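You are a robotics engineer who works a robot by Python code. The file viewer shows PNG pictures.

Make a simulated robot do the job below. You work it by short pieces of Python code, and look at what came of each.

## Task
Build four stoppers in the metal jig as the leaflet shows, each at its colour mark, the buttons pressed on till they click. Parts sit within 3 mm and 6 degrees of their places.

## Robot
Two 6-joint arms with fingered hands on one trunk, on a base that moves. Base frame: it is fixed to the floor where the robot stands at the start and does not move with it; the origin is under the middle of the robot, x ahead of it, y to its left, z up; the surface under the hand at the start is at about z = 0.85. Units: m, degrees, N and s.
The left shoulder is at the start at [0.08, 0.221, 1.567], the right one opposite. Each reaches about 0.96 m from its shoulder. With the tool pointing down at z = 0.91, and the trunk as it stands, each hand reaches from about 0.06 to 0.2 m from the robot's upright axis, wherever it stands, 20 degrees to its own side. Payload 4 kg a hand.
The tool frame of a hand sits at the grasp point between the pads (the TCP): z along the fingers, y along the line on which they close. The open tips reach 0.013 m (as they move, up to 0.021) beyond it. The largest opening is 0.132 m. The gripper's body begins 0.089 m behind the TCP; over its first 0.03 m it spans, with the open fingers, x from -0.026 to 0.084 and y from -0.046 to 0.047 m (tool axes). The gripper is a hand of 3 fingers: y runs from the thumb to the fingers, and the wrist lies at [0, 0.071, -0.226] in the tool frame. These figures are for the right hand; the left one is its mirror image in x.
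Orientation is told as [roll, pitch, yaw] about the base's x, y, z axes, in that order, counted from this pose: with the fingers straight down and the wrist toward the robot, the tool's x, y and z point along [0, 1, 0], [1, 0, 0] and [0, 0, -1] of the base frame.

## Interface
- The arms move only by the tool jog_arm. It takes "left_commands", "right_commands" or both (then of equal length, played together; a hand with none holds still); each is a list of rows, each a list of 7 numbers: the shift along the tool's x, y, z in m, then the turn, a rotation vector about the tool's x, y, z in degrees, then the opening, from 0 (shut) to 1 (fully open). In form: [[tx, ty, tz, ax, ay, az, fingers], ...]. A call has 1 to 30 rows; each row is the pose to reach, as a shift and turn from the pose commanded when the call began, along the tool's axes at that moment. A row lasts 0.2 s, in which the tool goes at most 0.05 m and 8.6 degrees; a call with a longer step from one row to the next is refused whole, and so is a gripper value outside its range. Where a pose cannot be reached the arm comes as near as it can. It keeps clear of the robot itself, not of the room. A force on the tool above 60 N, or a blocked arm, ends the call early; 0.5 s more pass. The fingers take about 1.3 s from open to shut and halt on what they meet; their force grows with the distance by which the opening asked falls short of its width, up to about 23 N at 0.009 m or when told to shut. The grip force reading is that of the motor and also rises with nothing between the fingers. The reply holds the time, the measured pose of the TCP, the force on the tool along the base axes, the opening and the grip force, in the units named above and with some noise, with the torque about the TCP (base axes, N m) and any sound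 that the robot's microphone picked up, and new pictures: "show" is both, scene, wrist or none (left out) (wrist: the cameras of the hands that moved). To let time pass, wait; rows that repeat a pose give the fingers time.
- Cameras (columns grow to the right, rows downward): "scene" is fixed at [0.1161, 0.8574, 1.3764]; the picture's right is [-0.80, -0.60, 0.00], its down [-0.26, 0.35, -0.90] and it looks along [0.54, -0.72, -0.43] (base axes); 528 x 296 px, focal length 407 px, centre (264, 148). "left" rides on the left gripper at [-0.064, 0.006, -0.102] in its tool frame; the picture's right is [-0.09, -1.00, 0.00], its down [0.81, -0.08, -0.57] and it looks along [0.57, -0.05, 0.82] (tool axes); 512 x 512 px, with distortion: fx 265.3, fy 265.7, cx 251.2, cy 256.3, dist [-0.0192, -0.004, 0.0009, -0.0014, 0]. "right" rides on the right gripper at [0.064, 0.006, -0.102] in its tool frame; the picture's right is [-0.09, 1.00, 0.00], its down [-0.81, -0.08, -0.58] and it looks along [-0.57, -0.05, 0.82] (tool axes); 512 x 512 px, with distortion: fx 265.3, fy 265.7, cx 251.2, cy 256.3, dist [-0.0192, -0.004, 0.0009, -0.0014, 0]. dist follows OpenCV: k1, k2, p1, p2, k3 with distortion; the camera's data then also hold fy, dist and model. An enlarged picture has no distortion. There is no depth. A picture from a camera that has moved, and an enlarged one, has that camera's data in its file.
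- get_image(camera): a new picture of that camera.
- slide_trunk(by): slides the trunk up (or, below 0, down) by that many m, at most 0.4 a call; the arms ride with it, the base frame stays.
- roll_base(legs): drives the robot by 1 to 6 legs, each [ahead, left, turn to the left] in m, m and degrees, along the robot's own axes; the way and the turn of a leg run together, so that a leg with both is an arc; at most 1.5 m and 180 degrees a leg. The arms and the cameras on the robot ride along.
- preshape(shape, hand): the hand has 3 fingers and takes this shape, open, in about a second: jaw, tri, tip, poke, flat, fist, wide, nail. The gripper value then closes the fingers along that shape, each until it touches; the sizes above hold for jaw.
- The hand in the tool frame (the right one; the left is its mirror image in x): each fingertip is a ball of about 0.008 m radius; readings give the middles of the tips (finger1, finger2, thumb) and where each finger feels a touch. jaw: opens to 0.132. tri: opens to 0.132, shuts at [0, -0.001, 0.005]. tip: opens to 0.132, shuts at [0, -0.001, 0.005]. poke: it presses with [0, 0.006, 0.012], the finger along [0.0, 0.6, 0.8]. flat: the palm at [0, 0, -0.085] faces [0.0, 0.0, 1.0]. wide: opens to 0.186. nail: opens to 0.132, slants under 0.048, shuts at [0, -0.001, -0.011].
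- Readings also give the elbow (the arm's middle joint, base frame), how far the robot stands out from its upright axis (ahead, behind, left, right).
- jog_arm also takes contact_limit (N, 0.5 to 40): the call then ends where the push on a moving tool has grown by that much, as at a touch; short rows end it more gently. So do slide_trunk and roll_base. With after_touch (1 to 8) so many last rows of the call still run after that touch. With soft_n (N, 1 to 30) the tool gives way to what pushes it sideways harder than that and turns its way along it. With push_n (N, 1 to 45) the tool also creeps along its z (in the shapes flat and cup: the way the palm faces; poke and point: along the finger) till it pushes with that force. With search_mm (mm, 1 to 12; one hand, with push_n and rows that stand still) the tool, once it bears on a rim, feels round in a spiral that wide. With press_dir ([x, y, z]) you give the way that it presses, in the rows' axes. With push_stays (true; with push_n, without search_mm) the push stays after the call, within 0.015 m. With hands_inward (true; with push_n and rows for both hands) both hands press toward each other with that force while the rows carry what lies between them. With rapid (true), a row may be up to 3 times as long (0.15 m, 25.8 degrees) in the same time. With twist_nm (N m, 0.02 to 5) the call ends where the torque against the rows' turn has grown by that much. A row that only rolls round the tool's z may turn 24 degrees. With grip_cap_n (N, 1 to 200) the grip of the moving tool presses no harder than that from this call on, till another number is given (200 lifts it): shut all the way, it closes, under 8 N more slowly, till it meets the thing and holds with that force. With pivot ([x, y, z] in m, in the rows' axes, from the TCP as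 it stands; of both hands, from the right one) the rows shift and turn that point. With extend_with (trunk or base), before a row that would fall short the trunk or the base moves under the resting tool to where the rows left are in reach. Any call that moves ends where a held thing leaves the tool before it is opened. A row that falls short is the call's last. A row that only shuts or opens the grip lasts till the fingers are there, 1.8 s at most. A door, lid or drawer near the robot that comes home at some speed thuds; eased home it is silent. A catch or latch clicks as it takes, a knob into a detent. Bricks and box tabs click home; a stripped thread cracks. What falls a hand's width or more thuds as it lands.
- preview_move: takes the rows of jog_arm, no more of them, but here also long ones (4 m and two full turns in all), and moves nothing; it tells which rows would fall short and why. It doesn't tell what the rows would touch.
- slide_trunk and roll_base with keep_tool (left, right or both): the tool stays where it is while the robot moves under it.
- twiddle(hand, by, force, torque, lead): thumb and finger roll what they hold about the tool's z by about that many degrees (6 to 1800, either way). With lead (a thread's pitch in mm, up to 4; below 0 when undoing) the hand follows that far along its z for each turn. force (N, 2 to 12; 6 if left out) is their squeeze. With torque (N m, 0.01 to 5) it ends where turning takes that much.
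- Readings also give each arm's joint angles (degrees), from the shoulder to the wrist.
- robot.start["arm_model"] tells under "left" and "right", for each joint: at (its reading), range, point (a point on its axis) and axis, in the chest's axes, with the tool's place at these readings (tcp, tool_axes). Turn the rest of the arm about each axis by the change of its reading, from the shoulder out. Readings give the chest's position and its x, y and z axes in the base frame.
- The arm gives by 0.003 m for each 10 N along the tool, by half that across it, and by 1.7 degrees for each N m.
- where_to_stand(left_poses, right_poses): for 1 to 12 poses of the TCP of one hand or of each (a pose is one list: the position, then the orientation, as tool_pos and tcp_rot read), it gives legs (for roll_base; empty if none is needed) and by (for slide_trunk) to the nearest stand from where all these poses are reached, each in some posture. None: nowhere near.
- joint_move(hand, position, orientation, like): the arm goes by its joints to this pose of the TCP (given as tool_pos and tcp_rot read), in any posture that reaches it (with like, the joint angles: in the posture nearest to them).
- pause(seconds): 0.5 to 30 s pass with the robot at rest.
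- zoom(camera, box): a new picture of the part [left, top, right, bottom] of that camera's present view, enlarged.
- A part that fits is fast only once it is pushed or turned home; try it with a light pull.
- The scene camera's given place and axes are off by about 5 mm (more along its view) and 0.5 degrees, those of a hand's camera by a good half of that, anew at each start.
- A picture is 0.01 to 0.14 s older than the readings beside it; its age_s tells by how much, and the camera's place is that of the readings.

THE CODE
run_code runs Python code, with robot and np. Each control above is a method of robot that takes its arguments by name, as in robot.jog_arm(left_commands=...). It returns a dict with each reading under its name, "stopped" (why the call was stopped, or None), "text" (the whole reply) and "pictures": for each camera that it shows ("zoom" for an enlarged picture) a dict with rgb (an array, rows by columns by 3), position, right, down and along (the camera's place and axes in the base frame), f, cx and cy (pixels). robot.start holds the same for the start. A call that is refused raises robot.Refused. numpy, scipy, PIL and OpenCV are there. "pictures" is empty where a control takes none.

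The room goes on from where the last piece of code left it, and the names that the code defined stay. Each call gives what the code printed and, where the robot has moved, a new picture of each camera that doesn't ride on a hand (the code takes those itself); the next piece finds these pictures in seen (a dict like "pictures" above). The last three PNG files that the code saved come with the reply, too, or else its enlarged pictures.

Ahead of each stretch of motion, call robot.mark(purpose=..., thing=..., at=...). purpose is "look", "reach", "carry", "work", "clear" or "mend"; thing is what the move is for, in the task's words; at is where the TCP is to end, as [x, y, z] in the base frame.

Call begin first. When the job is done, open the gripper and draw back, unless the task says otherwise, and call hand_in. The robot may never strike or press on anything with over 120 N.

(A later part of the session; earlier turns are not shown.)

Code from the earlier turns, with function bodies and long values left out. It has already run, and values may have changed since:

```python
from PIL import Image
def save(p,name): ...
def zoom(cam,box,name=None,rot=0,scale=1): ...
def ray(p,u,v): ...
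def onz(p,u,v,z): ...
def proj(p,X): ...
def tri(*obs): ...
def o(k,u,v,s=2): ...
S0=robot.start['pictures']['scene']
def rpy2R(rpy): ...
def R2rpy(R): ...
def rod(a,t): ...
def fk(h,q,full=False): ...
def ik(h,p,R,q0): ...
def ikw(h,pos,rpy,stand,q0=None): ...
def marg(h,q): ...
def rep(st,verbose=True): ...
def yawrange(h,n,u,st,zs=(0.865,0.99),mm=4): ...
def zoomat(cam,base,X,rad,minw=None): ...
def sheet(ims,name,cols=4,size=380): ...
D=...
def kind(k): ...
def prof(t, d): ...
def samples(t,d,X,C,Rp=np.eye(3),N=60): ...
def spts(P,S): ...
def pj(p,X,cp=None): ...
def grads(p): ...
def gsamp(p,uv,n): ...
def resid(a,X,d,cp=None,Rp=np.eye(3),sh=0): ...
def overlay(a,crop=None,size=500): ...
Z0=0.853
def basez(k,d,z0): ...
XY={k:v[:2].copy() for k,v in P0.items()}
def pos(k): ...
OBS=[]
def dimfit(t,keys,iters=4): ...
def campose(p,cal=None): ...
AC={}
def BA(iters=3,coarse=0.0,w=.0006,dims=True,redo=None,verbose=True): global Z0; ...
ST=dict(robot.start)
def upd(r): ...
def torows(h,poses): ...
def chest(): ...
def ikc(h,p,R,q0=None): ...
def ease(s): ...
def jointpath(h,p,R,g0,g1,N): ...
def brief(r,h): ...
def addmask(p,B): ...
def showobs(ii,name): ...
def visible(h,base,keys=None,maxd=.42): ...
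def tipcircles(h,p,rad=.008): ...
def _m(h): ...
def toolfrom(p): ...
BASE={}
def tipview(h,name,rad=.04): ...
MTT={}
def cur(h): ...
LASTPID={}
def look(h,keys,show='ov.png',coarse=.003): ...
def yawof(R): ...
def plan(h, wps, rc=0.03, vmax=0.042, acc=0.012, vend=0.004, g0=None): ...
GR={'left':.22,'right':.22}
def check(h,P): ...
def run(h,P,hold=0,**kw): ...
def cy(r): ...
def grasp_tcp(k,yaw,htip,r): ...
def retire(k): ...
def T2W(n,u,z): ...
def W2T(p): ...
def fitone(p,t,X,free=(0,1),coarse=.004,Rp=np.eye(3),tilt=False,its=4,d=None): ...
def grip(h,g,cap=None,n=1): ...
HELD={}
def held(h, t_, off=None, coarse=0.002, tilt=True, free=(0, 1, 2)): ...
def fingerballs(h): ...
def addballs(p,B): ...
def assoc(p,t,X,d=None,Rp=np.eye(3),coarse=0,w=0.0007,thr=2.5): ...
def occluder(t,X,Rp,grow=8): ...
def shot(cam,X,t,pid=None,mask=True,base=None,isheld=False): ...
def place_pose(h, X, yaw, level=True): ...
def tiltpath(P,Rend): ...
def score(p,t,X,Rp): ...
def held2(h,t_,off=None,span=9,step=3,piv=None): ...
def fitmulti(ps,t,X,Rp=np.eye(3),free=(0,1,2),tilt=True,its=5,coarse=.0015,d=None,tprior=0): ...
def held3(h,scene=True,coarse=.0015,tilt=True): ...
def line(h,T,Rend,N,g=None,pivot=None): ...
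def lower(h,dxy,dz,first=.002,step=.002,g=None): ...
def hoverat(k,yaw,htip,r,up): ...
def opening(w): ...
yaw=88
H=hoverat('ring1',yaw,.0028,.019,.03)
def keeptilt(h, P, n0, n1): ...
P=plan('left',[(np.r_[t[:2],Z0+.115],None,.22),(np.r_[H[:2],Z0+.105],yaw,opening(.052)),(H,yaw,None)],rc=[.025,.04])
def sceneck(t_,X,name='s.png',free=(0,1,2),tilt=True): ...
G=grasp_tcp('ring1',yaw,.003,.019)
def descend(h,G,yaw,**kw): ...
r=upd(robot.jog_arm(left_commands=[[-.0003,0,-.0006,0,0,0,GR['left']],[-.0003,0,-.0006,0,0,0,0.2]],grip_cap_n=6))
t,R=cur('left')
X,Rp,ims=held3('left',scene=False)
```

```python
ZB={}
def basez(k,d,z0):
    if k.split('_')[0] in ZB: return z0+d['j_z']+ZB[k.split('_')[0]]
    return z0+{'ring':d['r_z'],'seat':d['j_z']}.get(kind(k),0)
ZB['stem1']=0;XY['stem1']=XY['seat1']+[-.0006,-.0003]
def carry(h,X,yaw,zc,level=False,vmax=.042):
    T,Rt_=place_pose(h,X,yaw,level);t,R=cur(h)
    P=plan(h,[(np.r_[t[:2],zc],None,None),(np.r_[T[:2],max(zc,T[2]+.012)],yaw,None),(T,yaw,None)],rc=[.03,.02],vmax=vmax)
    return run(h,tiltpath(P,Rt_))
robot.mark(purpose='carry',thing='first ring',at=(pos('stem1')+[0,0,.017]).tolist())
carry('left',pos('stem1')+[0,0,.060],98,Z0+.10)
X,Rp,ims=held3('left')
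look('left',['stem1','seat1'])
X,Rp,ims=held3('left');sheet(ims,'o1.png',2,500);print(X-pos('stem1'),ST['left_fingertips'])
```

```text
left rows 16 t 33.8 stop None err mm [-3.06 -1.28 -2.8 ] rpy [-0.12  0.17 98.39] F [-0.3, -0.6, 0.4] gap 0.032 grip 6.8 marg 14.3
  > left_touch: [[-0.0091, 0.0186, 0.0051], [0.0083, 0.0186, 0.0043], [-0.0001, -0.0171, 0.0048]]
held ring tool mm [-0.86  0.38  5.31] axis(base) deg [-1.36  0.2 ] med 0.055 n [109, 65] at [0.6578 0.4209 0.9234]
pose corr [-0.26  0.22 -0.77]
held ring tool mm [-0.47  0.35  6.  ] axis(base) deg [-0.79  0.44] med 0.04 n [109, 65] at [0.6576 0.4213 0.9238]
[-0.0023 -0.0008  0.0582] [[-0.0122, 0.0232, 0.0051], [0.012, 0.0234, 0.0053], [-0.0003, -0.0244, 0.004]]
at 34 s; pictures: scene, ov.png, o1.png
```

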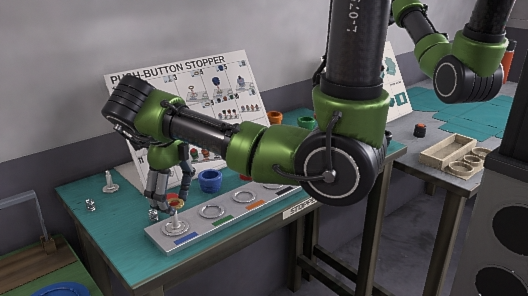

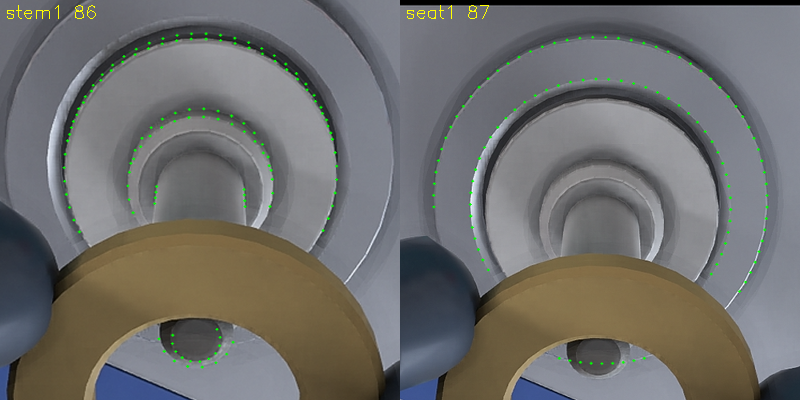

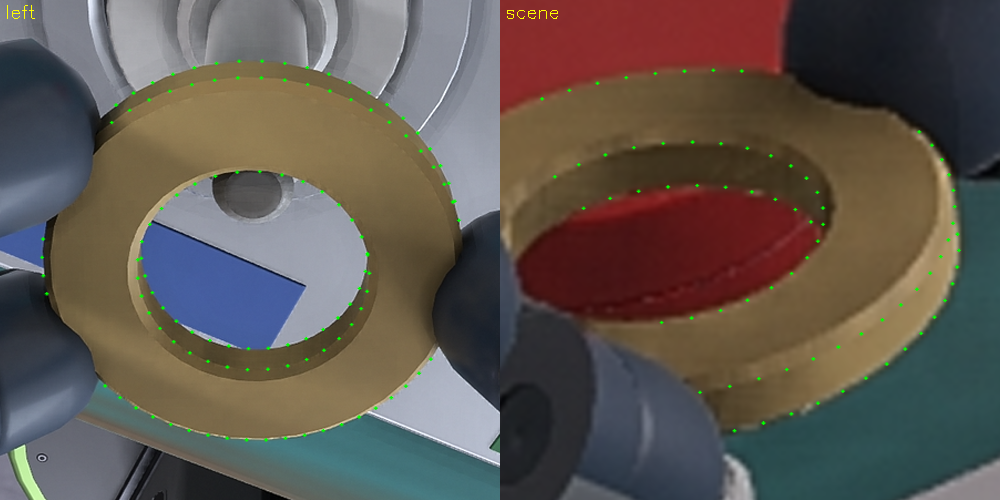

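```python
def thread(h,k,X,hz,first=.004,vmax=.016,**kw):
    t,R=cur(h);e=X-pos(k);G=t-e+[0,0,hz];y=yawof(R)
    P=plan(h,[(np.r_[G[:2],t[2]-first],None,None),(G,None,None)],rc=.002,vmax=vmax,vend=.003,acc=.006)
    P=[(p,R,g) for p,_,g in P]
    return run(h,P,**kw)
thread('left','stem1',X,.0125)
look('left',['stem1','seat1'])
X,Rp,ims=held3('left');sheet(ims,'o1.png',2,500);print(X-pos('stem1'))
```

```text
left rows 6 t 35.5 stop None err mm [-0.03  1.59  0.25] rpy [-0.21  0.08 98.46] F [-0.6, 0.3, -0.2] gap 0.032 grip 6.2 marg 16.7
  > left_touch: [[-0.0092, 0.0187, 0.0046], [0.0071, 0.0179, 0.0053], [-0.0001, -0.0167, 0.0036]]
pose corr [1.11 0.08 0.1 ]
held ring tool mm [-0.63  0.3   5.86] axis(base) deg [-1.41  0.25] med 0.049 n [91, 52] at [0.6603 0.4223 0.8779]
[0.0002 0.0002 0.0129]
at 35 s; pictures: scene, ov.png, o1.png
```

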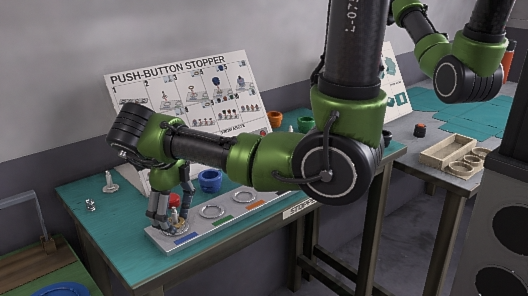

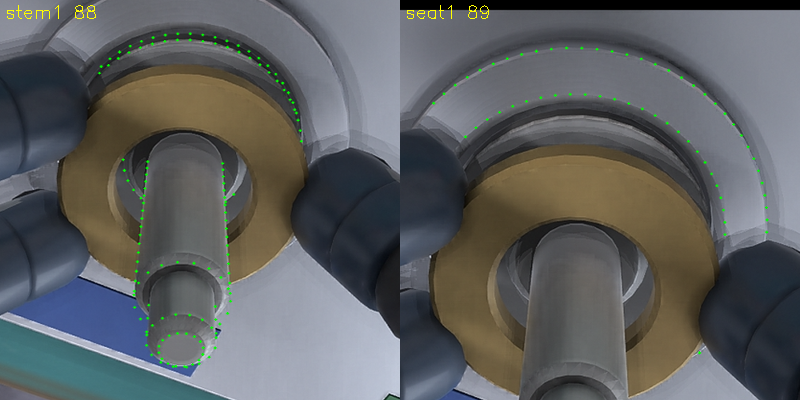

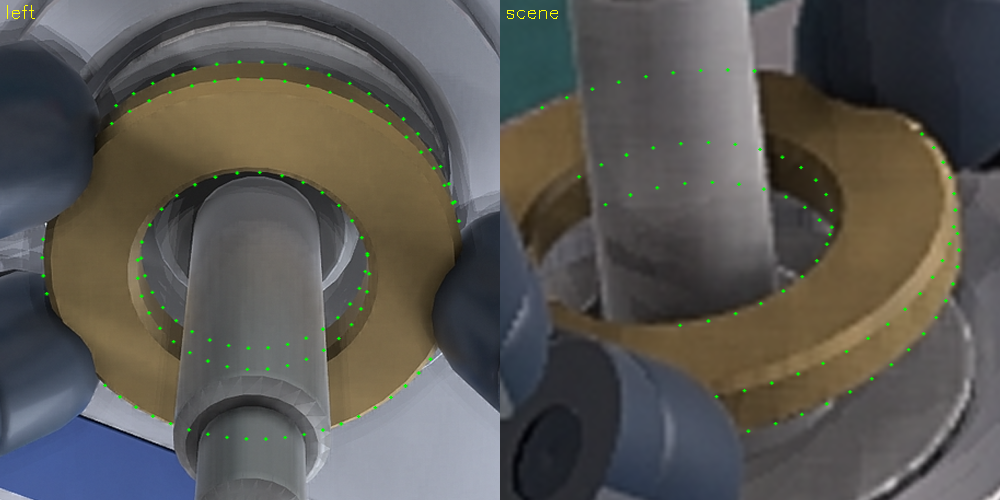

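```python
robot.mark(purpose='clear',thing='first ring',at=(pos('stem1')+[0,0,.08]).tolist())
r=upd(robot.jog_arm(left_commands=[[0,0,.001,0,0,0,GR['left']],[0,0,.001,0,0,0,.36]]));GR['left']=.36;HELD['left']=None;brief(r,'left')
retire('ring1');retire('stem1')
def inspect(h,t_,X,name='o1.png',scene=True,coarse=.002,tilt=True):
    ps=[]
    if h:
        cur(h);pid=LASTPID[h][0] if LASTPID.get(h,(0,0))[1]==ST['time_s'] else None
        ps.append(shot(h,X,t_,pid,base=BASE[h]))
    if scene:
        p=shot('scene',X,t_,'scene0',base=S0)
        if h: addballs(p,fingerballs(h))
        ps.append(p)
    Y,Rp,A,med=fitmulti(ps,t_,X,coarse=coarse,tilt=tilt)
    print('inspect',t_,'off mm',((Y-X)*1000).round(2),'tilt',np.degrees(Rp[:2,2]).round(1),'med',round(med,3))
    sheet([(a['p']['cam'],overlay(a)) for a in A],name,len(A),500);return Y,Rp
look('left',['seat1'],show=None)
inspect('left','ring',pos('stem1')+[0,0,.0033])
```

```text
left t 36.7 stop None pos [0.6596, 0.4203, 0.8832] rot [-0.1, 0.1, 98.5] F [0.3, -0.7, 0.2] gap 0.0471 grip 0.2 tips [[-0.0127, 0.0313, 0.005], [0.0116, 0.0312, 0.005], [-0.0002, -0.0322, 0.004]]
pose corr [-0.59 -0.4   0.07]
inspect ring off mm [ 0.07 -0.14  0.61] tilt [-0.7 -0.5] med 0.051
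at 37 s; pictures: scene, o1.png
```

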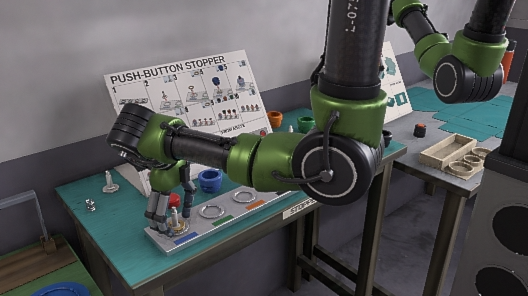

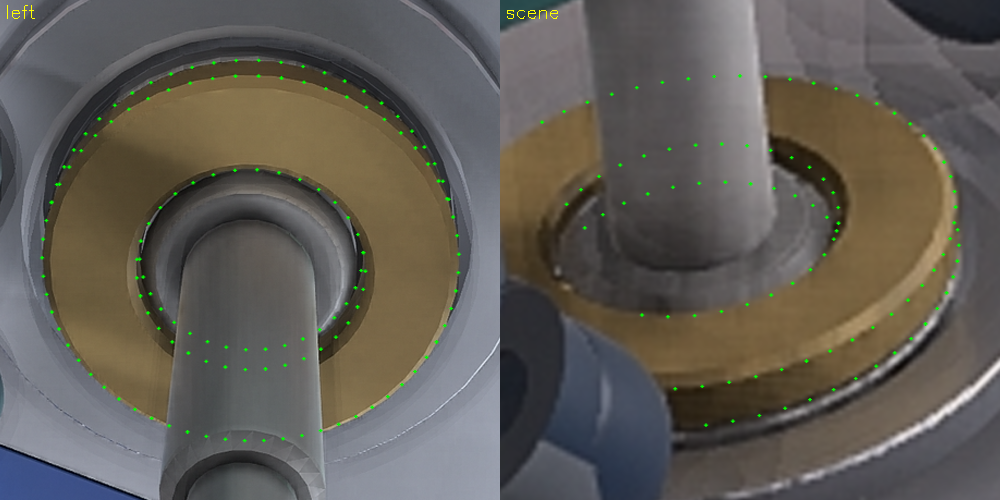

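```python
def goto(h,H,yaw,g,zc,gfirst=None,rc=(.025,.03)):
    t,R=cur(h)
    P=plan(h,[(np.r_[t[:2],zc],None,gfirst),(np.r_[H[:2],max(zc,H[2]+.012)],yaw,g),(H,yaw,None)],rc=list(rc))
    return run(h,P)
def rel(h,k):
    t,R=cur(h);v=R.T@(pos(k)-t);print(k,'in tool mm',(v*1000).round(2));return v
yaw=118;H=hoverat('blue',yaw,.0315,.029,.032)
robot.mark(purpose='reach',thing='blue body',at=(H-[0,0,.032]).tolist())
goto('left',H,yaw,opening(.074),Z0+.10)
look('left',['blue','seat3']);rel('left','blue');save(BASE['left'],'l.png')
```

```text
left rows 10 t 39.3 stop None err mm [-2.11  0.24 -1.08] rpy [  0.29   0.03 117.6 ] F [0.4, 0.9, 0.0] gap 0.0726 grip 0.0 marg 15.4
pose corr [ 0.16 -1.02 -0.09]
blue in tool mm [-1.06 -0.56 66.53]
at 39 s; pictures: scene, ov.png, l.png
```

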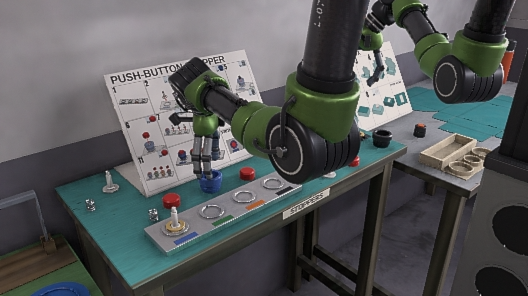

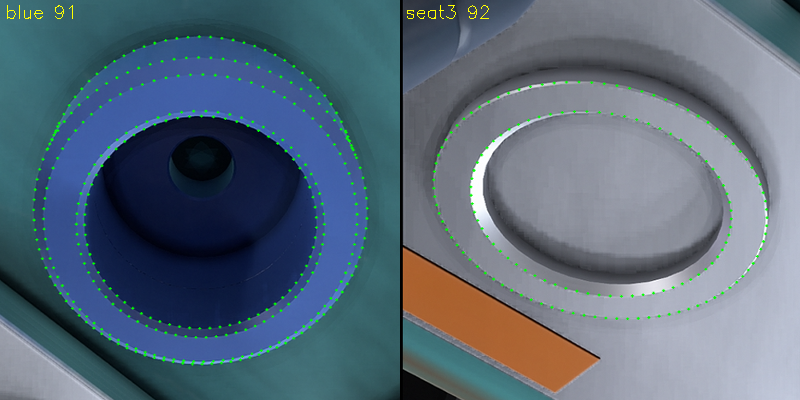

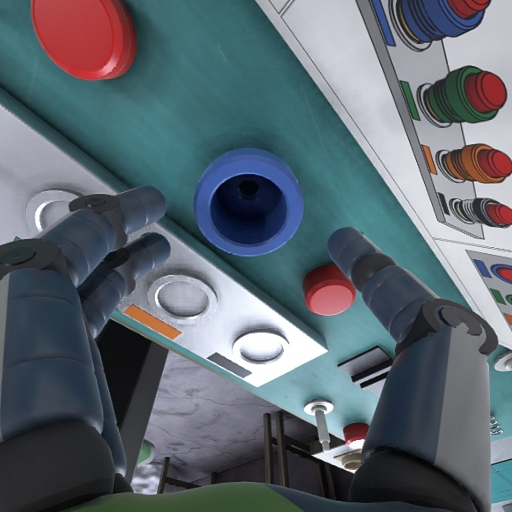

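```python
def pick(h,k,yaw,htip,r,gshut,cap):
    G=grasp_tcp(k,yaw,htip,r);t,R=cur(h);dz=t[2]-G[2]
    P=plan(h,[(np.r_[G[:2],G[2]+dz*.5],yaw,None),(G,yaw,None)],rc=.005,vmax=.014,vend=.002,acc=.008)
    P.append((P[-1][0],P[-1][1],gshut));r_=run(h,P,grip_cap_n=cap)
    t,R=cur(h);HELD[h]=(kind(k),R.T@(pos(k)-t),R.T);print(ST[h+'_fingertips'])
    X,Rp,ims=held3(h,scene=False,coarse=.003);sheet(ims,'o1.png',1,600);retire(k)
pick('left','blue',yaw,.0315,.029,.3,8)
```

```text
left rows 5 t 41.4 stop None err mm [-0.26  0.7   0.85] rpy [ -0.06  -0.23 118.1 ] F [-0.8, -0.1, -0.4] gap 0.0523 grip 7.4 marg 42.6
  > left_touch: [[-0.0098, 0.0297, 0.0051], [0.0099, 0.0288, 0.0056], [-0.0001, -0.0266, 0.0039]]
[[-0.0117, 0.0358, 0.0043], [0.012, 0.0356, 0.0049], [-0.0002, -0.0339, 0.004]]
held body tool mm [ 0.8   0.36 36.46] axis(base) deg [-0.09  0.51] med 0.047 n [337] at [0.7236 0.2517 0.8519]
at 41 s; pictures: scene, o1.png
```

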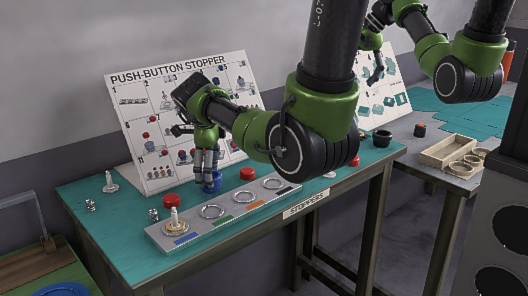

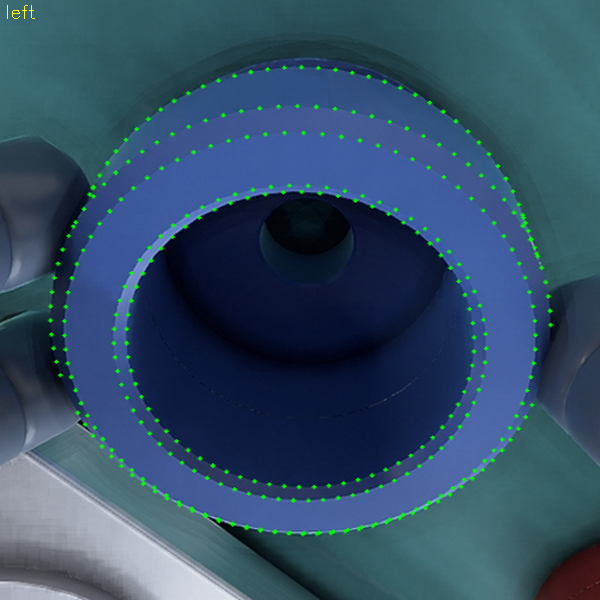

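```python
robot.mark(purpose='carry',thing='blue body',at=(pos('stem1')+[0,0,.044]).tolist())
carry('left',pos('stem1')+[0,0,.059],118,Z0+.118)
def align(h,k,seats,scene=True):
    held3(h,scene=False)
    look(h,seats)
    X,Rp,ims=held3(h,scene=scene);sheet(ims,'o1.png',2,500);print('offset to',k,((X-pos(k))*1000).round(2));return X,Rp
X,Rp=align('left','stem1',['seat1','seat2'])
sheet([('stem1',sceneck('stem',pos('stem1'),free=(0,1),tilt=False))],'s.png',1,500)
```

```text
left rows 10 t 43.9 stop None err mm [ 1.56 -1.08  2.22] rpy [ -0.19   0.02 117.98] F [-0.5, -0.5, -0.5] gap 0.0513 grip 7.4 marg 23.7
  > left_touch: [[-0.0102, 0.0278, 0.0049], [0.0096, 0.028, 0.0049], [-0.0002, -0.028, 0.0041]]
held body tool mm [ 0.67  0.47 36.76] axis(base) deg [-0.09 -0.01] med 0.048 n [306] at [0.6618 0.4212 0.9264]
pose corr [-0.17 -0.54  0.53]
held body tool mm [ 0.71  0.46 36.86] axis(base) deg [-0.05 -0.03] med 0.05 n [306, 139] at [0.6618 0.4215 0.9256]
offset to stem1 [ 1.73 -0.62 60.01]
scene fit stem [ 0.41 -0.45  0.  ] [0. 0.] 0.158
at 44 s; pictures: scene, ov.png, o1.png, s.png
```

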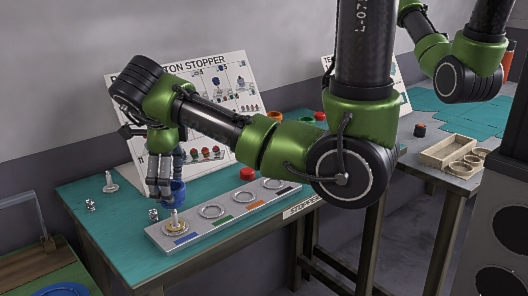

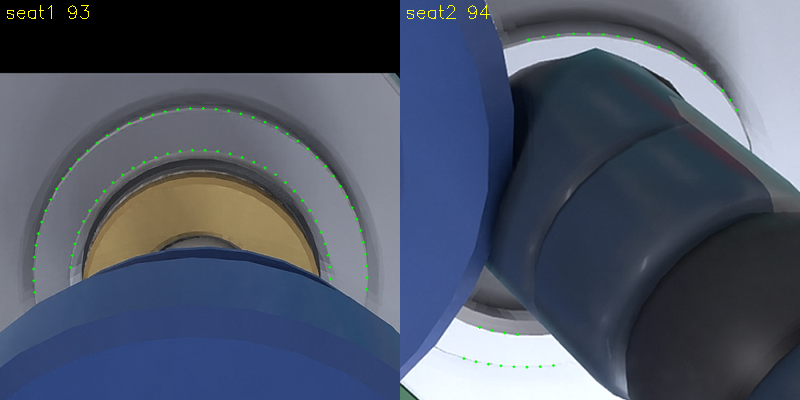

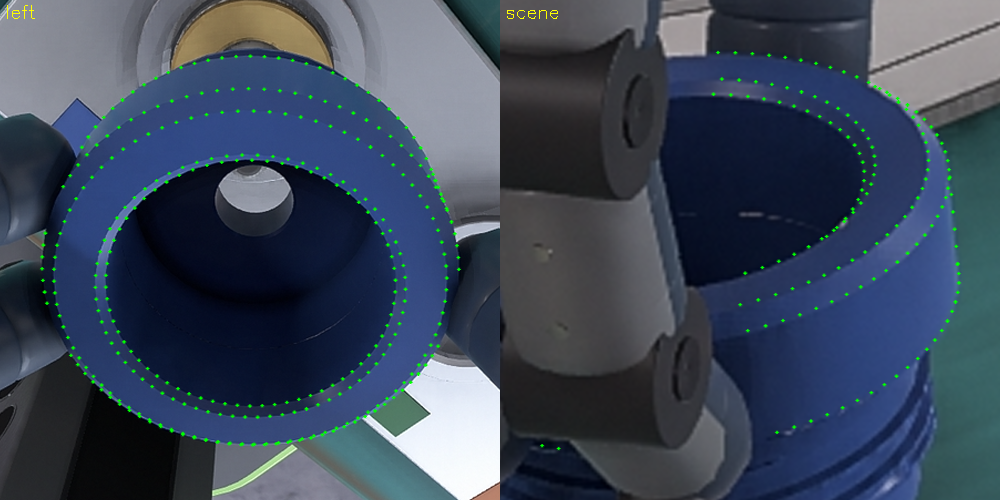

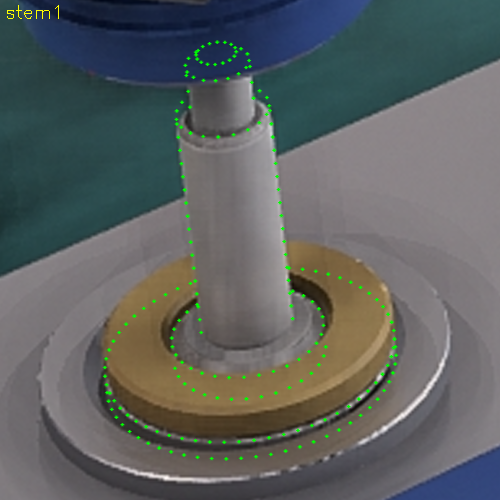

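```python
thread('left','stem1',X,.0062,first=.005,vmax=.006,contact_limit=4)
X,Rp=align('left','stem1',['seat2'])
```

```text
left rows 10 t 46.9 stop stopped in row 10 (left hand): the force on the tool changed by as much as was asked; the commanded pose now lies on the row's line, as far along as the tool got err mm [-1.18  0.54  2.03] rpy [ -0.11  -0.1  118.02] F [0.1, 0.1, 1.3] gap 0.0513 grip 7.8 marg 25.3
  > left_touch: [[-0.0099, 0.0275, 0.005], [0.0113, 0.0284, 0.0045], [0.0, -0.0281, 0.0042]]
held body tool mm [ 0.57  0.31 36.54] axis(base) deg [-0.04 -0.03] med 0.038 n [308] at [0.659  0.4226 0.8741]
pose corr [ 0.69  0.09 -0.48]
held body tool mm [ 0.78  0.17 36.7 ] axis(base) deg [0.04 0.16] med 0.051 n [303, 141] at [0.6594 0.4219 0.8743]
offset to stem1 [-0.62 -0.17  8.87]
at 47 s; pictures: scene, ov.png, o1.png
```

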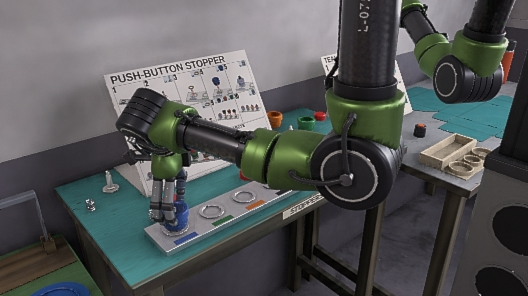

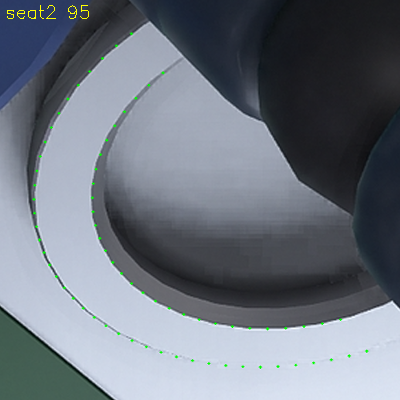

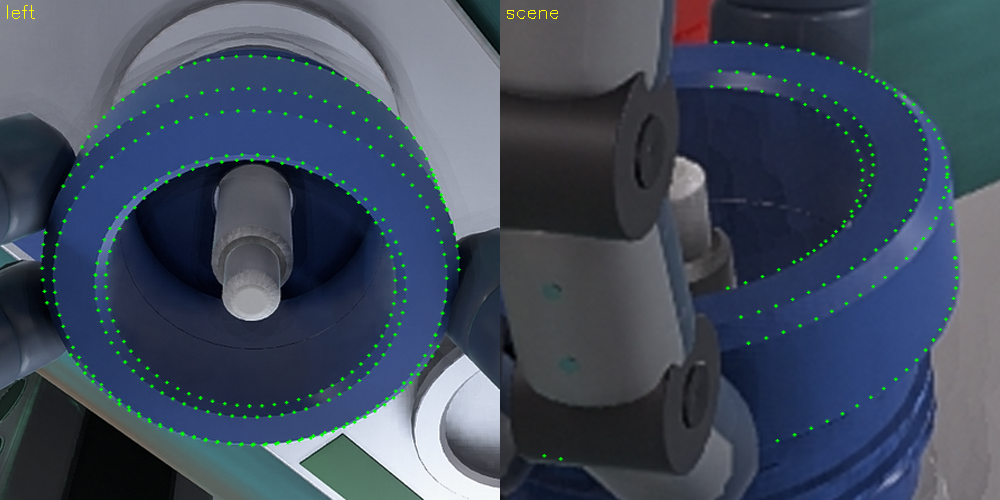

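```python
ZB['body1']=.0086;XY['body1']=X[:2].copy()
t,R=cur('left');robot.mark(purpose='clear',thing='blue body',at=(t+[0,0,.035]).tolist())
grip('left',opening(.070));HELD['left']=None
yaw=100;H=hoverat('springL1',yaw,.0165,.009,.03)
robot.mark(purpose='reach',thing='first spring',at=(H-[0,0,.03]).tolist())
goto('left',H,yaw,opening(.030),Z0+.098,rc=(.018,.02))
look('left',['springL1','body1']);rel('left','springL1');save(BASE['left'],'l.png')
```

```text
left t 48.1 stop None F [-0.4, 0.3, -0.4] gap 0.0688 grip 0.1 tips [[-0.0118, 0.0414, 0.0049], [0.0123, 0.0413, 0.0048], [0.0002, -0.0432, 0.0037]]
left rows 8 t 50.3 stop None err mm [-1.08  0.96  1.08] rpy [  0.14   0.19 100.15] F [0.1, -0.6, -0.9] gap 0.0302 grip 0.1 marg 18.8
pose corr [ 0.74 -0.59  0.44]
springL1 in tool mm [-0.69  1.84 51.51]
at 50 s; pictures: scene, ov.png, l.png
```

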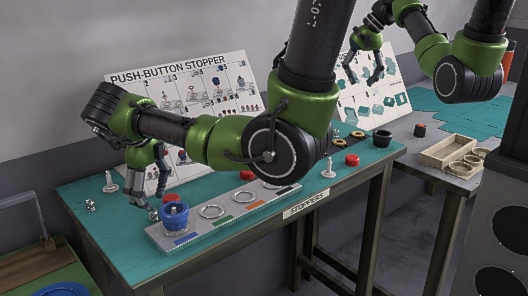

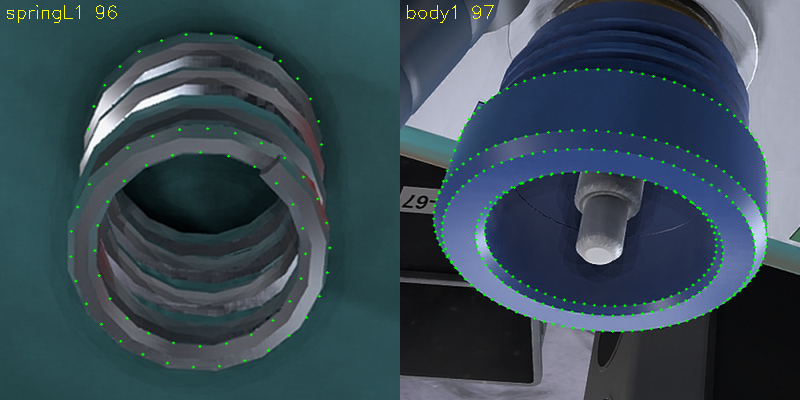

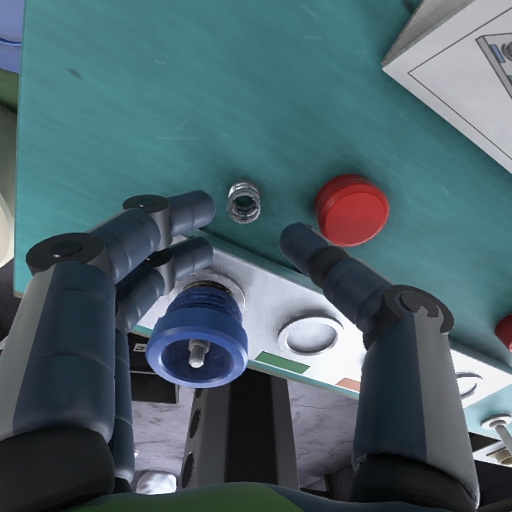

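```python
pick('left','springL1',yaw,.016,.009,0.0,4)
```

```text
left rows 5 t 53.0 stop None err mm [ 0.2  -1.47  0.1 ] rpy [  0.11   0.21 100.06] F [0.8, 0.0, 0.1] gap 0.0123 grip 2.7 marg 24.3
  > left_touch: [[-0.0061, 0.0084, 0.0052], [0.0077, 0.0084, 0.0058], [0.0009, -0.0074, 0.0042]]
[[-0.0125, 0.0122, 0.0044], [0.012, 0.0126, 0.0052], [0.0, -0.0148, 0.0046]]
held spring tool mm [ 1.77 -0.64 21.03] axis(base) deg [2.42 4.48] med 0.113 n [45] at [0.7368 0.4119 0.851 ]
at 53 s; pictures: scene, o1.png
```

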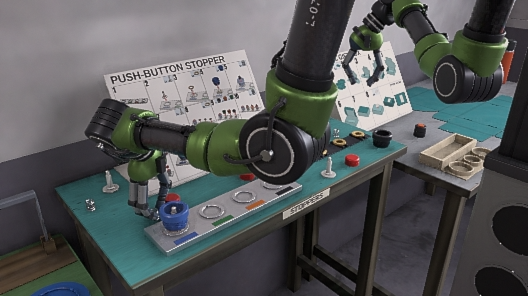

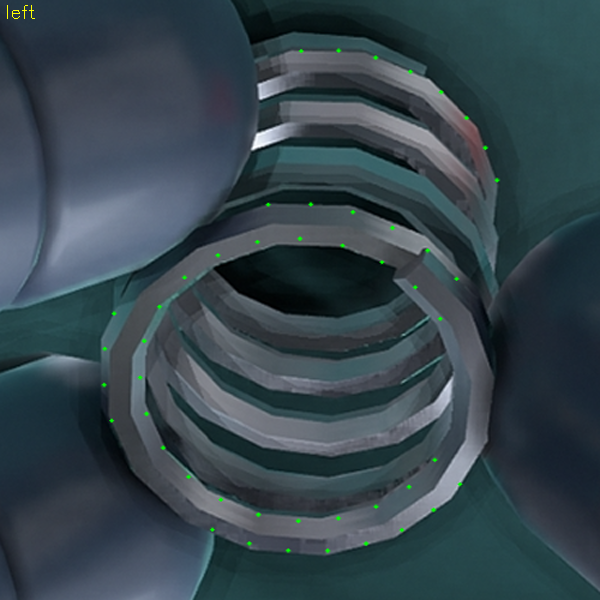

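```python
t,R=cur('left');HELD['left']=('spring',np.array([.0006,.0005,.021]),R.T)
robot.mark(purpose='carry',thing='first spring',at=(pos('stem1')+[0,0,.063]).tolist())
carry('left',pos('stem1')+[0,0,.058],103,Z0+.108,vmax=.03)
look('left',['body1','seat2'])
X,Rp,ims=held3('left',tilt=False);sheet(ims,'o1.png',2,600);print(((X-pos('stem1'))*1000).round(2),ST['left_fingertips'])
p=zoomat('scene',S0,X,.03);Image.fromarray(p['rgb']).resize((1056,592),Image.LANCZOS).save('s.png')
```

```text
left rows 8 t 55.1 stop None err mm [1.44 0.32 2.06] rpy [ -0.13  -0.08 102.55] F [-0.5, 0.0, 0.1] gap 0.0109 grip 4.0 marg 15.6
  > left_touch: [[-0.0072, 0.0074, 0.0046], [0.0071, 0.0076, 0.0047], [0.0006, -0.0078, 0.0045]]
pose corr [-0.89 -0.08  0.13]
held spring tool mm [ 1.1   0.2  22.39] axis(base) deg [-0.17 -0.34] med 0.112 n [43, 21] at [0.6608 0.423  0.9241]
[ 0.73  0.95 58.49] [[-0.0121, 0.0123, 0.0049], [0.012, 0.0126, 0.0052], [0.0, -0.0154, 0.0043]]
at 55 s; pictures: scene, ov.png, o1.png, s.png
```

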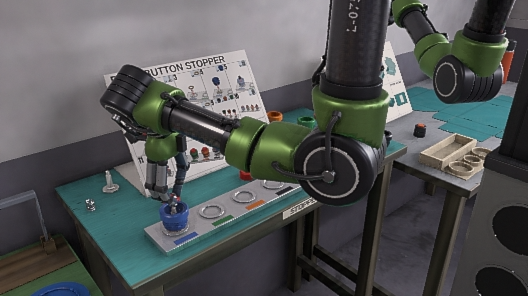

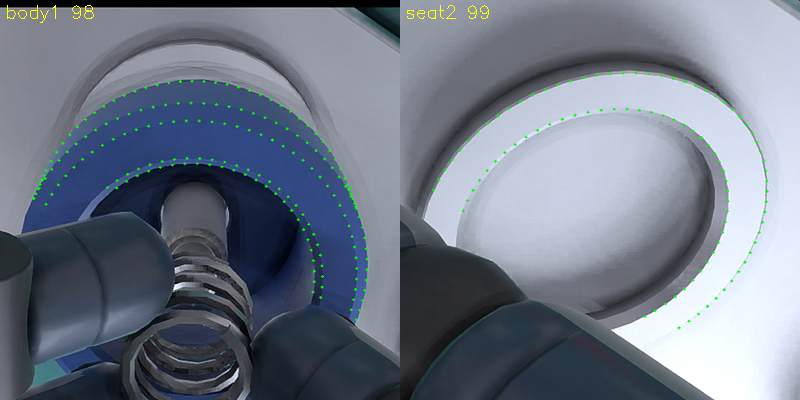

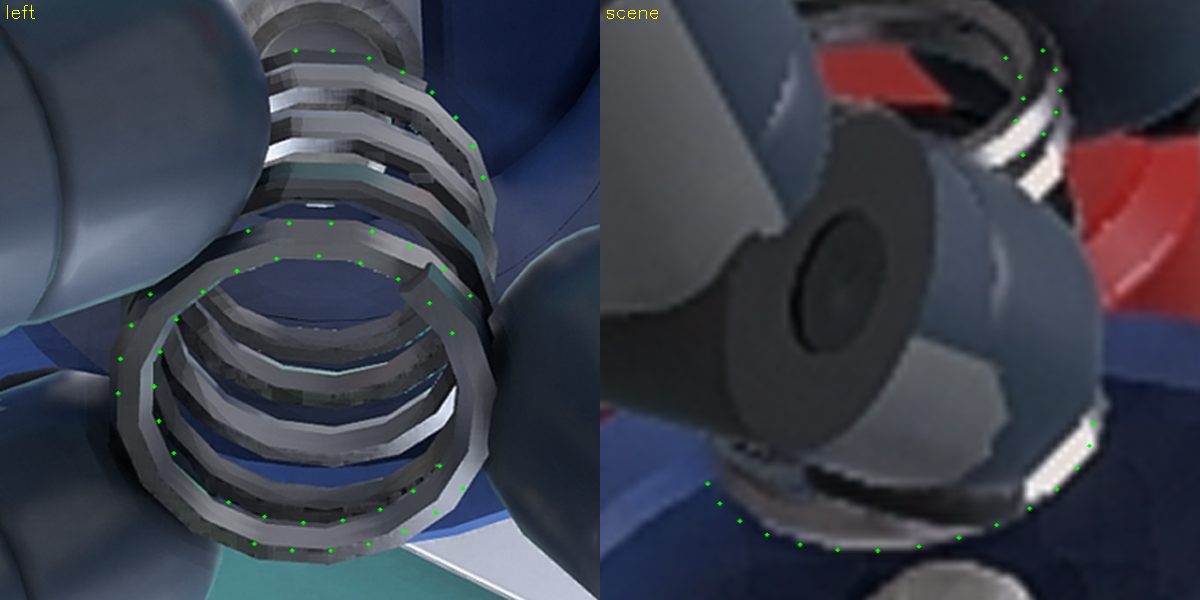

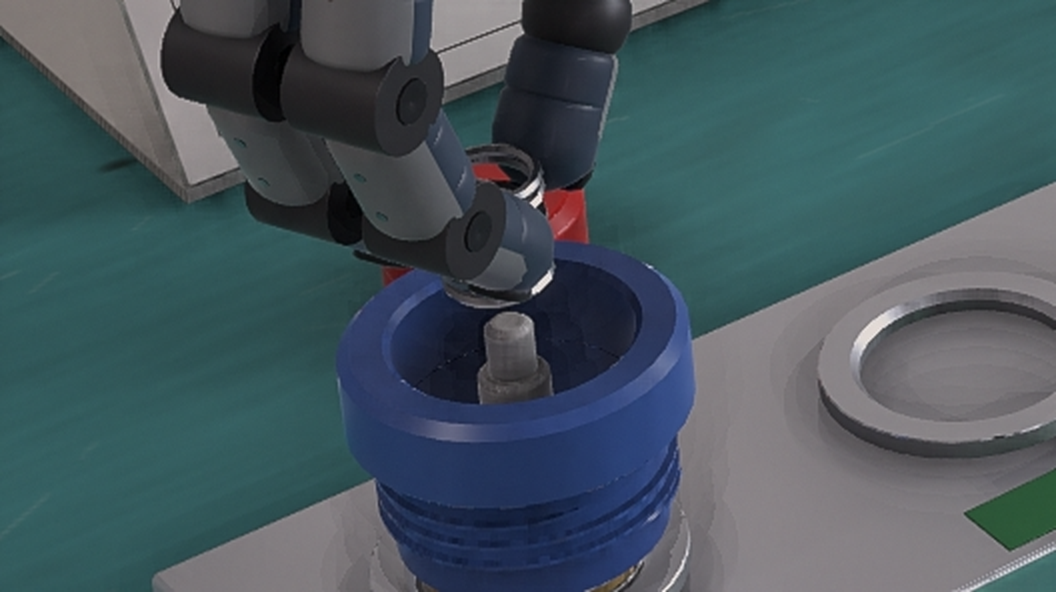

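```python
thread('left','stem1',X,.0425,first=.004,vmax=.005,contact_limit=2.5)
look('left',['body1','seat2'])
X,Rp,ims=held3('left',tilt=False);sheet(ims,'o1.png',2,600);print(((X-pos('stem1'))*1000).round(2),ST['left_fingertips'])
```

```text
left rows 4 t 56.4 stop None err mm [ 0.43  1.09 -0.32] rpy [ -0.1   -0.08 102.46] F [1.1, 0.0, -1.2] gap 0.0109 grip 4.5 marg 17.3
  > left_touch: [[-0.0067, 0.0078, 0.0051], [0.0069, 0.0085, 0.0053], [0.0013, -0.008, 0.0033]]
pose corr [0.49 0.2  0.07]
held spring tool mm [ 1.03  0.11 22.04] axis(base) deg [-0.15 -0.33] med 0.099 n [46, 19] at [0.6606 0.4226 0.9081]
[ 0.51  0.49 42.59] [[-0.0121, 0.0123, 0.0049], [0.012, 0.0126, 0.0052], [0.0, -0.0154, 0.0043]]
at 56 s; pictures: scene, ov.png, o1.png
```

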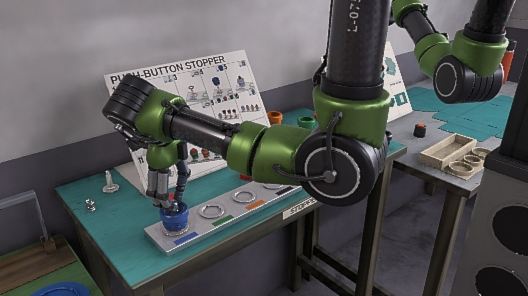

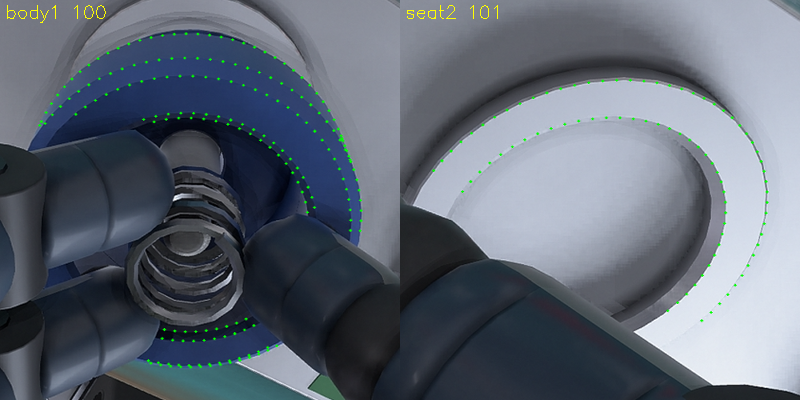

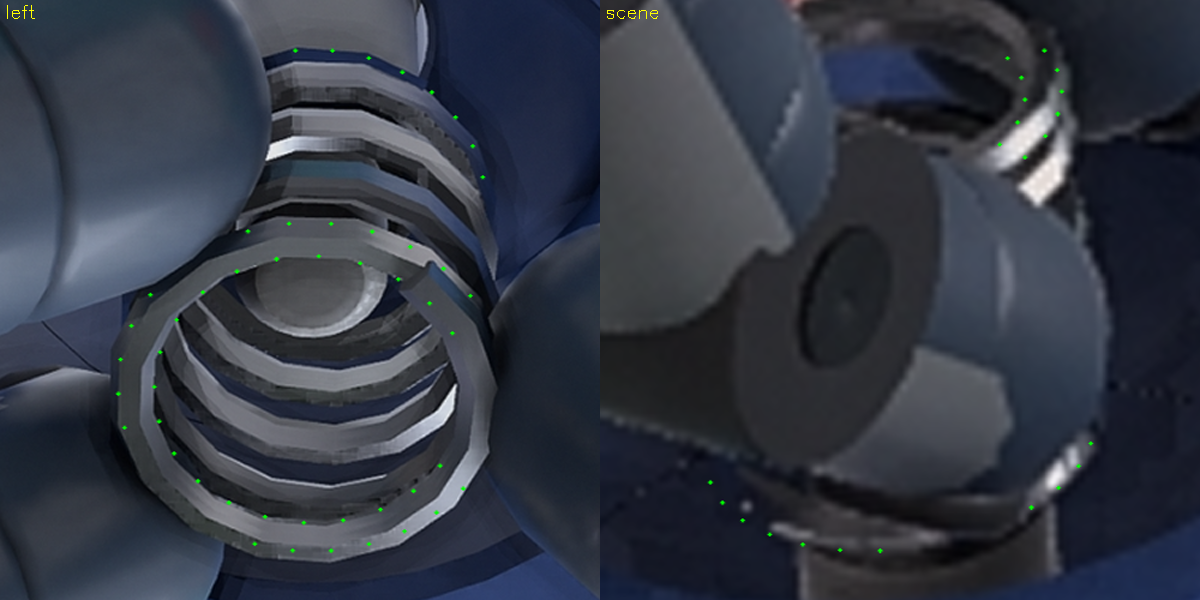

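```python
t,R=cur('left');robot.mark(purpose='clear',thing='first spring',at=(t+[0,0,.02]).tolist())
r=upd(robot.jog_arm(left_commands=[[0,0,.001,0,0,0,GR['left']],[0,0,.001,0,0,0,.2]]));GR['left']=.2;HELD['left']=None;brief(r,'left')
def peek(h,X,name='o1.png',rad=.035):
    cur(h);a=zoomat(h,BASE[h],X,rad);b=zoomat('scene',S0,X,rad);sheet([(h,a['rgb']),('scene',b['rgb'])],name,2,600)
peek('left',pos('stem1')+[0,0,.04])
```

```text
left t 58.2 stop None pos [0.6609, 0.4212, 0.9274] rot [0.0, 0.0, 102.5] F [0.0, -0.3, 1.1] gap 0.0289 grip 4.3 tips [[-0.0116, 0.0195, 0.0037], [0.0115, 0.0194, 0.004], [0.0005, -0.0219, 0.0034]]
at 58 s; pictures: scene, o1.png
```

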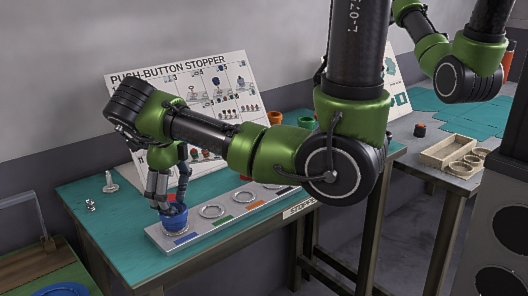

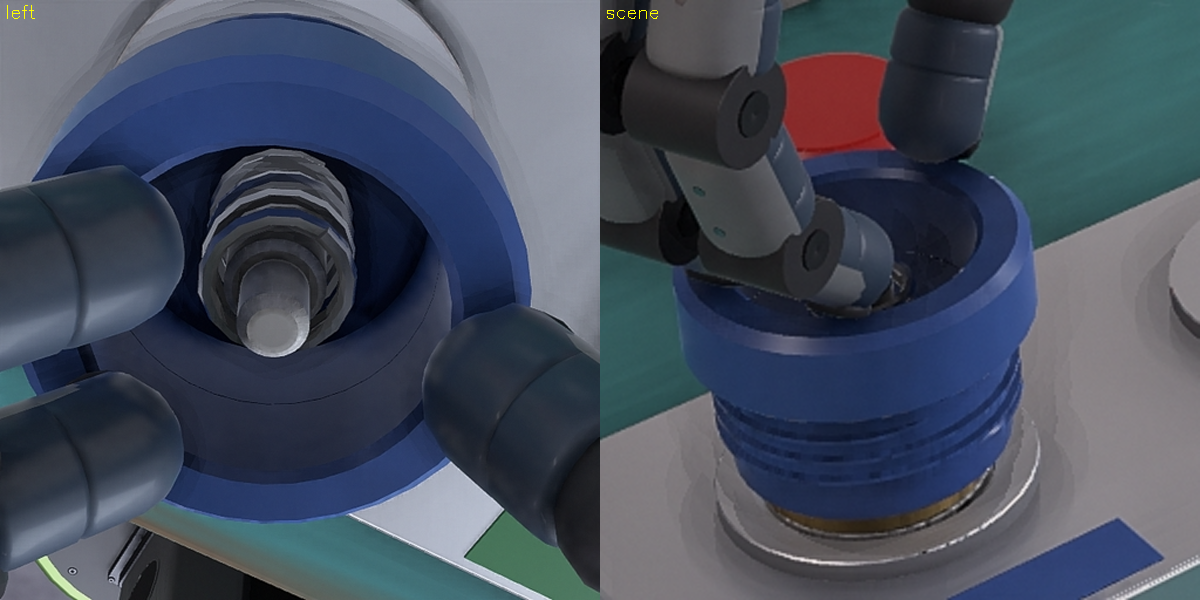

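```python
yaw=122;H=hoverat('btnL2',yaw,.014,.0194,.03)
robot.mark(purpose='reach',thing='first button',at=(H-[0,0,.03]).tolist())
goto('left',H,yaw,opening(.053),Z0+.102,rc=(.012,.02))
retire('body1');look('left',['btnL2','seat2']);rel('left','btnL2');save(BASE['left'],'l.png')
```

```text
left rows 8 t 60.5 stop None err mm [-1.82 -1.43  1.28] rpy [ -0.11  -0.03 122.2 ] F [0.6, 0.1, 0.0] gap 0.0526 grip 0.0 marg 17.5
pose corr [ 0.56 -0.62 -0.01]
btnL2 in tool mm [-1.61  1.65 49.61]
at 60 s; pictures: scene, ov.png, l.png
```

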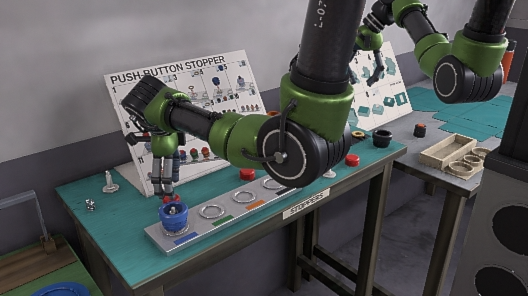

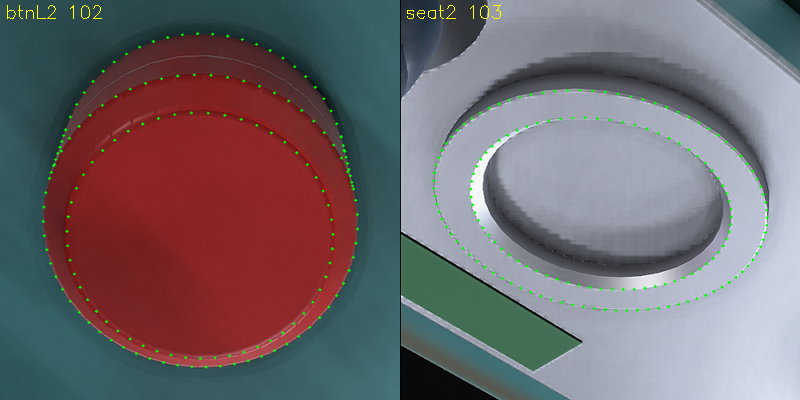

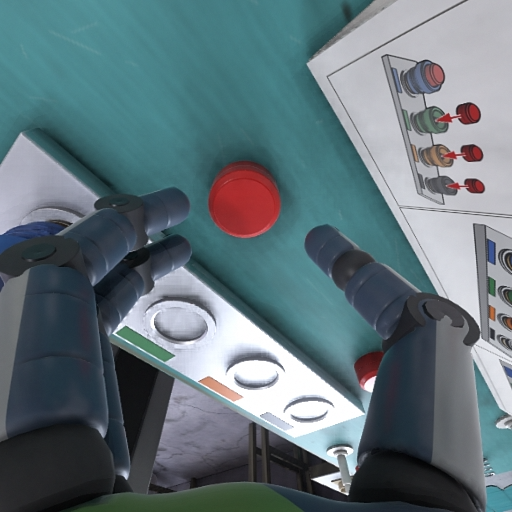

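```python
pick('left','btnL2',yaw,.0148,.0194,.15,8)
assert .028<ST['left_finger_gap']<.04
robot.mark(purpose='carry',thing='first button',at=(pos('stem1')+[0,0,.068]).tolist())
carry('left',pos('stem1')+[0,0,.058],125,Z0+.106,vmax=.03)
X,Rp=align('left','body1',['body1','seat2']);print(X-pos('stem1'),XY['body1']-XY['stem1'])
```

```text
left rows 5 t 62.6 stop None err mm [ 0.52  2.1  -1.94] rpy [ -0.12   0.13 122.24] F [0.0, -0.7, 1.0] gap 0.0332 grip 8.3 marg 43.7
  > left_touch: [[-0.0076, 0.0181, 0.0054], [0.0096, 0.0186, 0.0049], [0.0006, -0.0179, 0.0041]]
[[-0.0122, 0.0243, 0.0054], [0.0116, 0.0238, 0.005], [0.0003, -0.0241, 0.0045]]
held btn tool mm [ 1.32  0.4  18.39] axis(base) deg [-0.03  1.38] med 0.074 n [127] at [0.7483 0.3563 0.8505]
left rows 9 t 65.1 stop None err mm [-0.62 -1.03  1.51] rpy [  0.12   0.08 124.69] F [-0.8, -0.2, -0.3] gap 0.0332 grip 7.7 marg 30.4
  > left_touch: [[-0.0079, 0.0189, 0.0052], [0.0092, 0.0187, 0.0046], [0.0007, -0.0178, 0.0034]]
held btn tool mm [ 1.28  0.3  18.34] axis(base) deg [0.32 1.08] med 0.093 n [127] at [0.6595 0.4209 0.925 ]
pose corr [ 0.57 -0.1  -0.39]
held btn tool mm [ 1.29  0.29 18.34] axis(base) deg [0.42 1.  ] med 0.077 n [128, 48] at [0.6601 0.4207 0.9252]
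offset to body1 [ 0.55 -3.01 51.25]
[ 0.0001 -0.0014  0.0598] [-0.0005  0.0016]
at 65 s; pictures: scene, ov.png, o1.png
```

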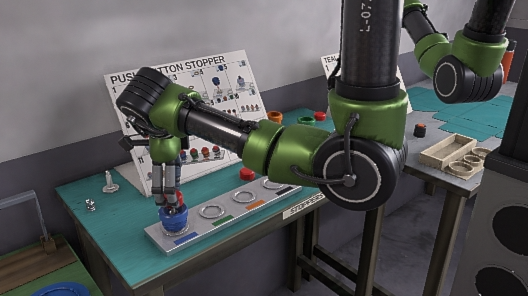

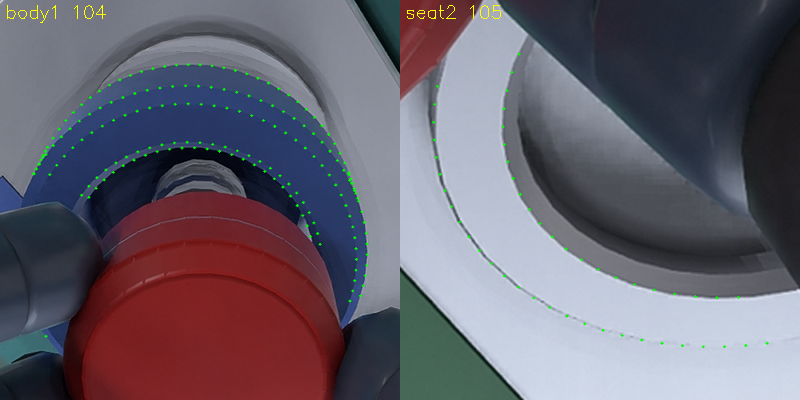

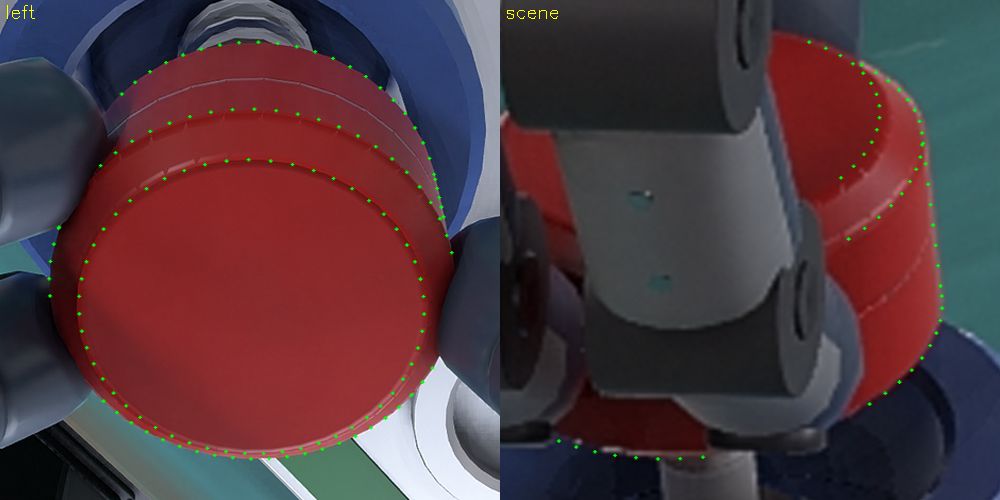

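```python
def occs(*fs): return lambda Q,C: np.any([f(Q,C) for f in fs],axis=0)
def nib(i,h=None):
    X=pos('stem%d'%i);p=zoomat('scene',S0,X+[0,0,.045],.02);p['pid']='scene0'
    fs=[occluder('body',pos('body%d'%i),np.eye(3),3)]
    if h:
        addballs(p,fingerballs(h))
        if HELD.get(h):
            t,R=cur(h);fs.append(occluder(HELD[h][0],t+R@HELD[h][1],R@HELD[h][2],3))
    p['occ']=occs(*fs)
    Y,Rp,A,med=fitmulti([p],'stem',X,free=(0,1),tilt=False,coarse=.002)
    print('nib shift',((Y-X)*1000).round(2),'to body',((Y[:2]-XY['body%d'%i])*1000).round(2),med,len(A[0]['S']));return Y,overlay(A[0])
Y,im=nib(1,'left');Image.fromarray(im).save('s.png')
p=shot('scene',pos('body1'),'body','scene0',base=S0);addballs(p,fingerballs('left'));t,R=cur('left');p['occ']=occluder('btn',t+R@HELD['left'][1],np.eye(3))
Yb,Rp,A,med=fitmulti([p,OBS[104][1]],'body',pos('body1'));print((Yb-pos('body1'))*1000,np.degrees(Rp[:2,2]),med,XY['body1']-XY['seat1'],XY['stem1']-XY['seat1']);Image.fromarray(overlay(A[0])).save('o1.png')
```

```text
nib shift [ 1.53 -0.    0.  ] to body [ 2.02 -1.6 ] 0.14768818642065076 54
[-0.0857 -0.1021  0.0141] [0.1171 0.1295] 0.03401538500773616 [-0.001   0.0012] [-0.0005 -0.0005]
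at 65 s; pictures: s.png, o1.png
```

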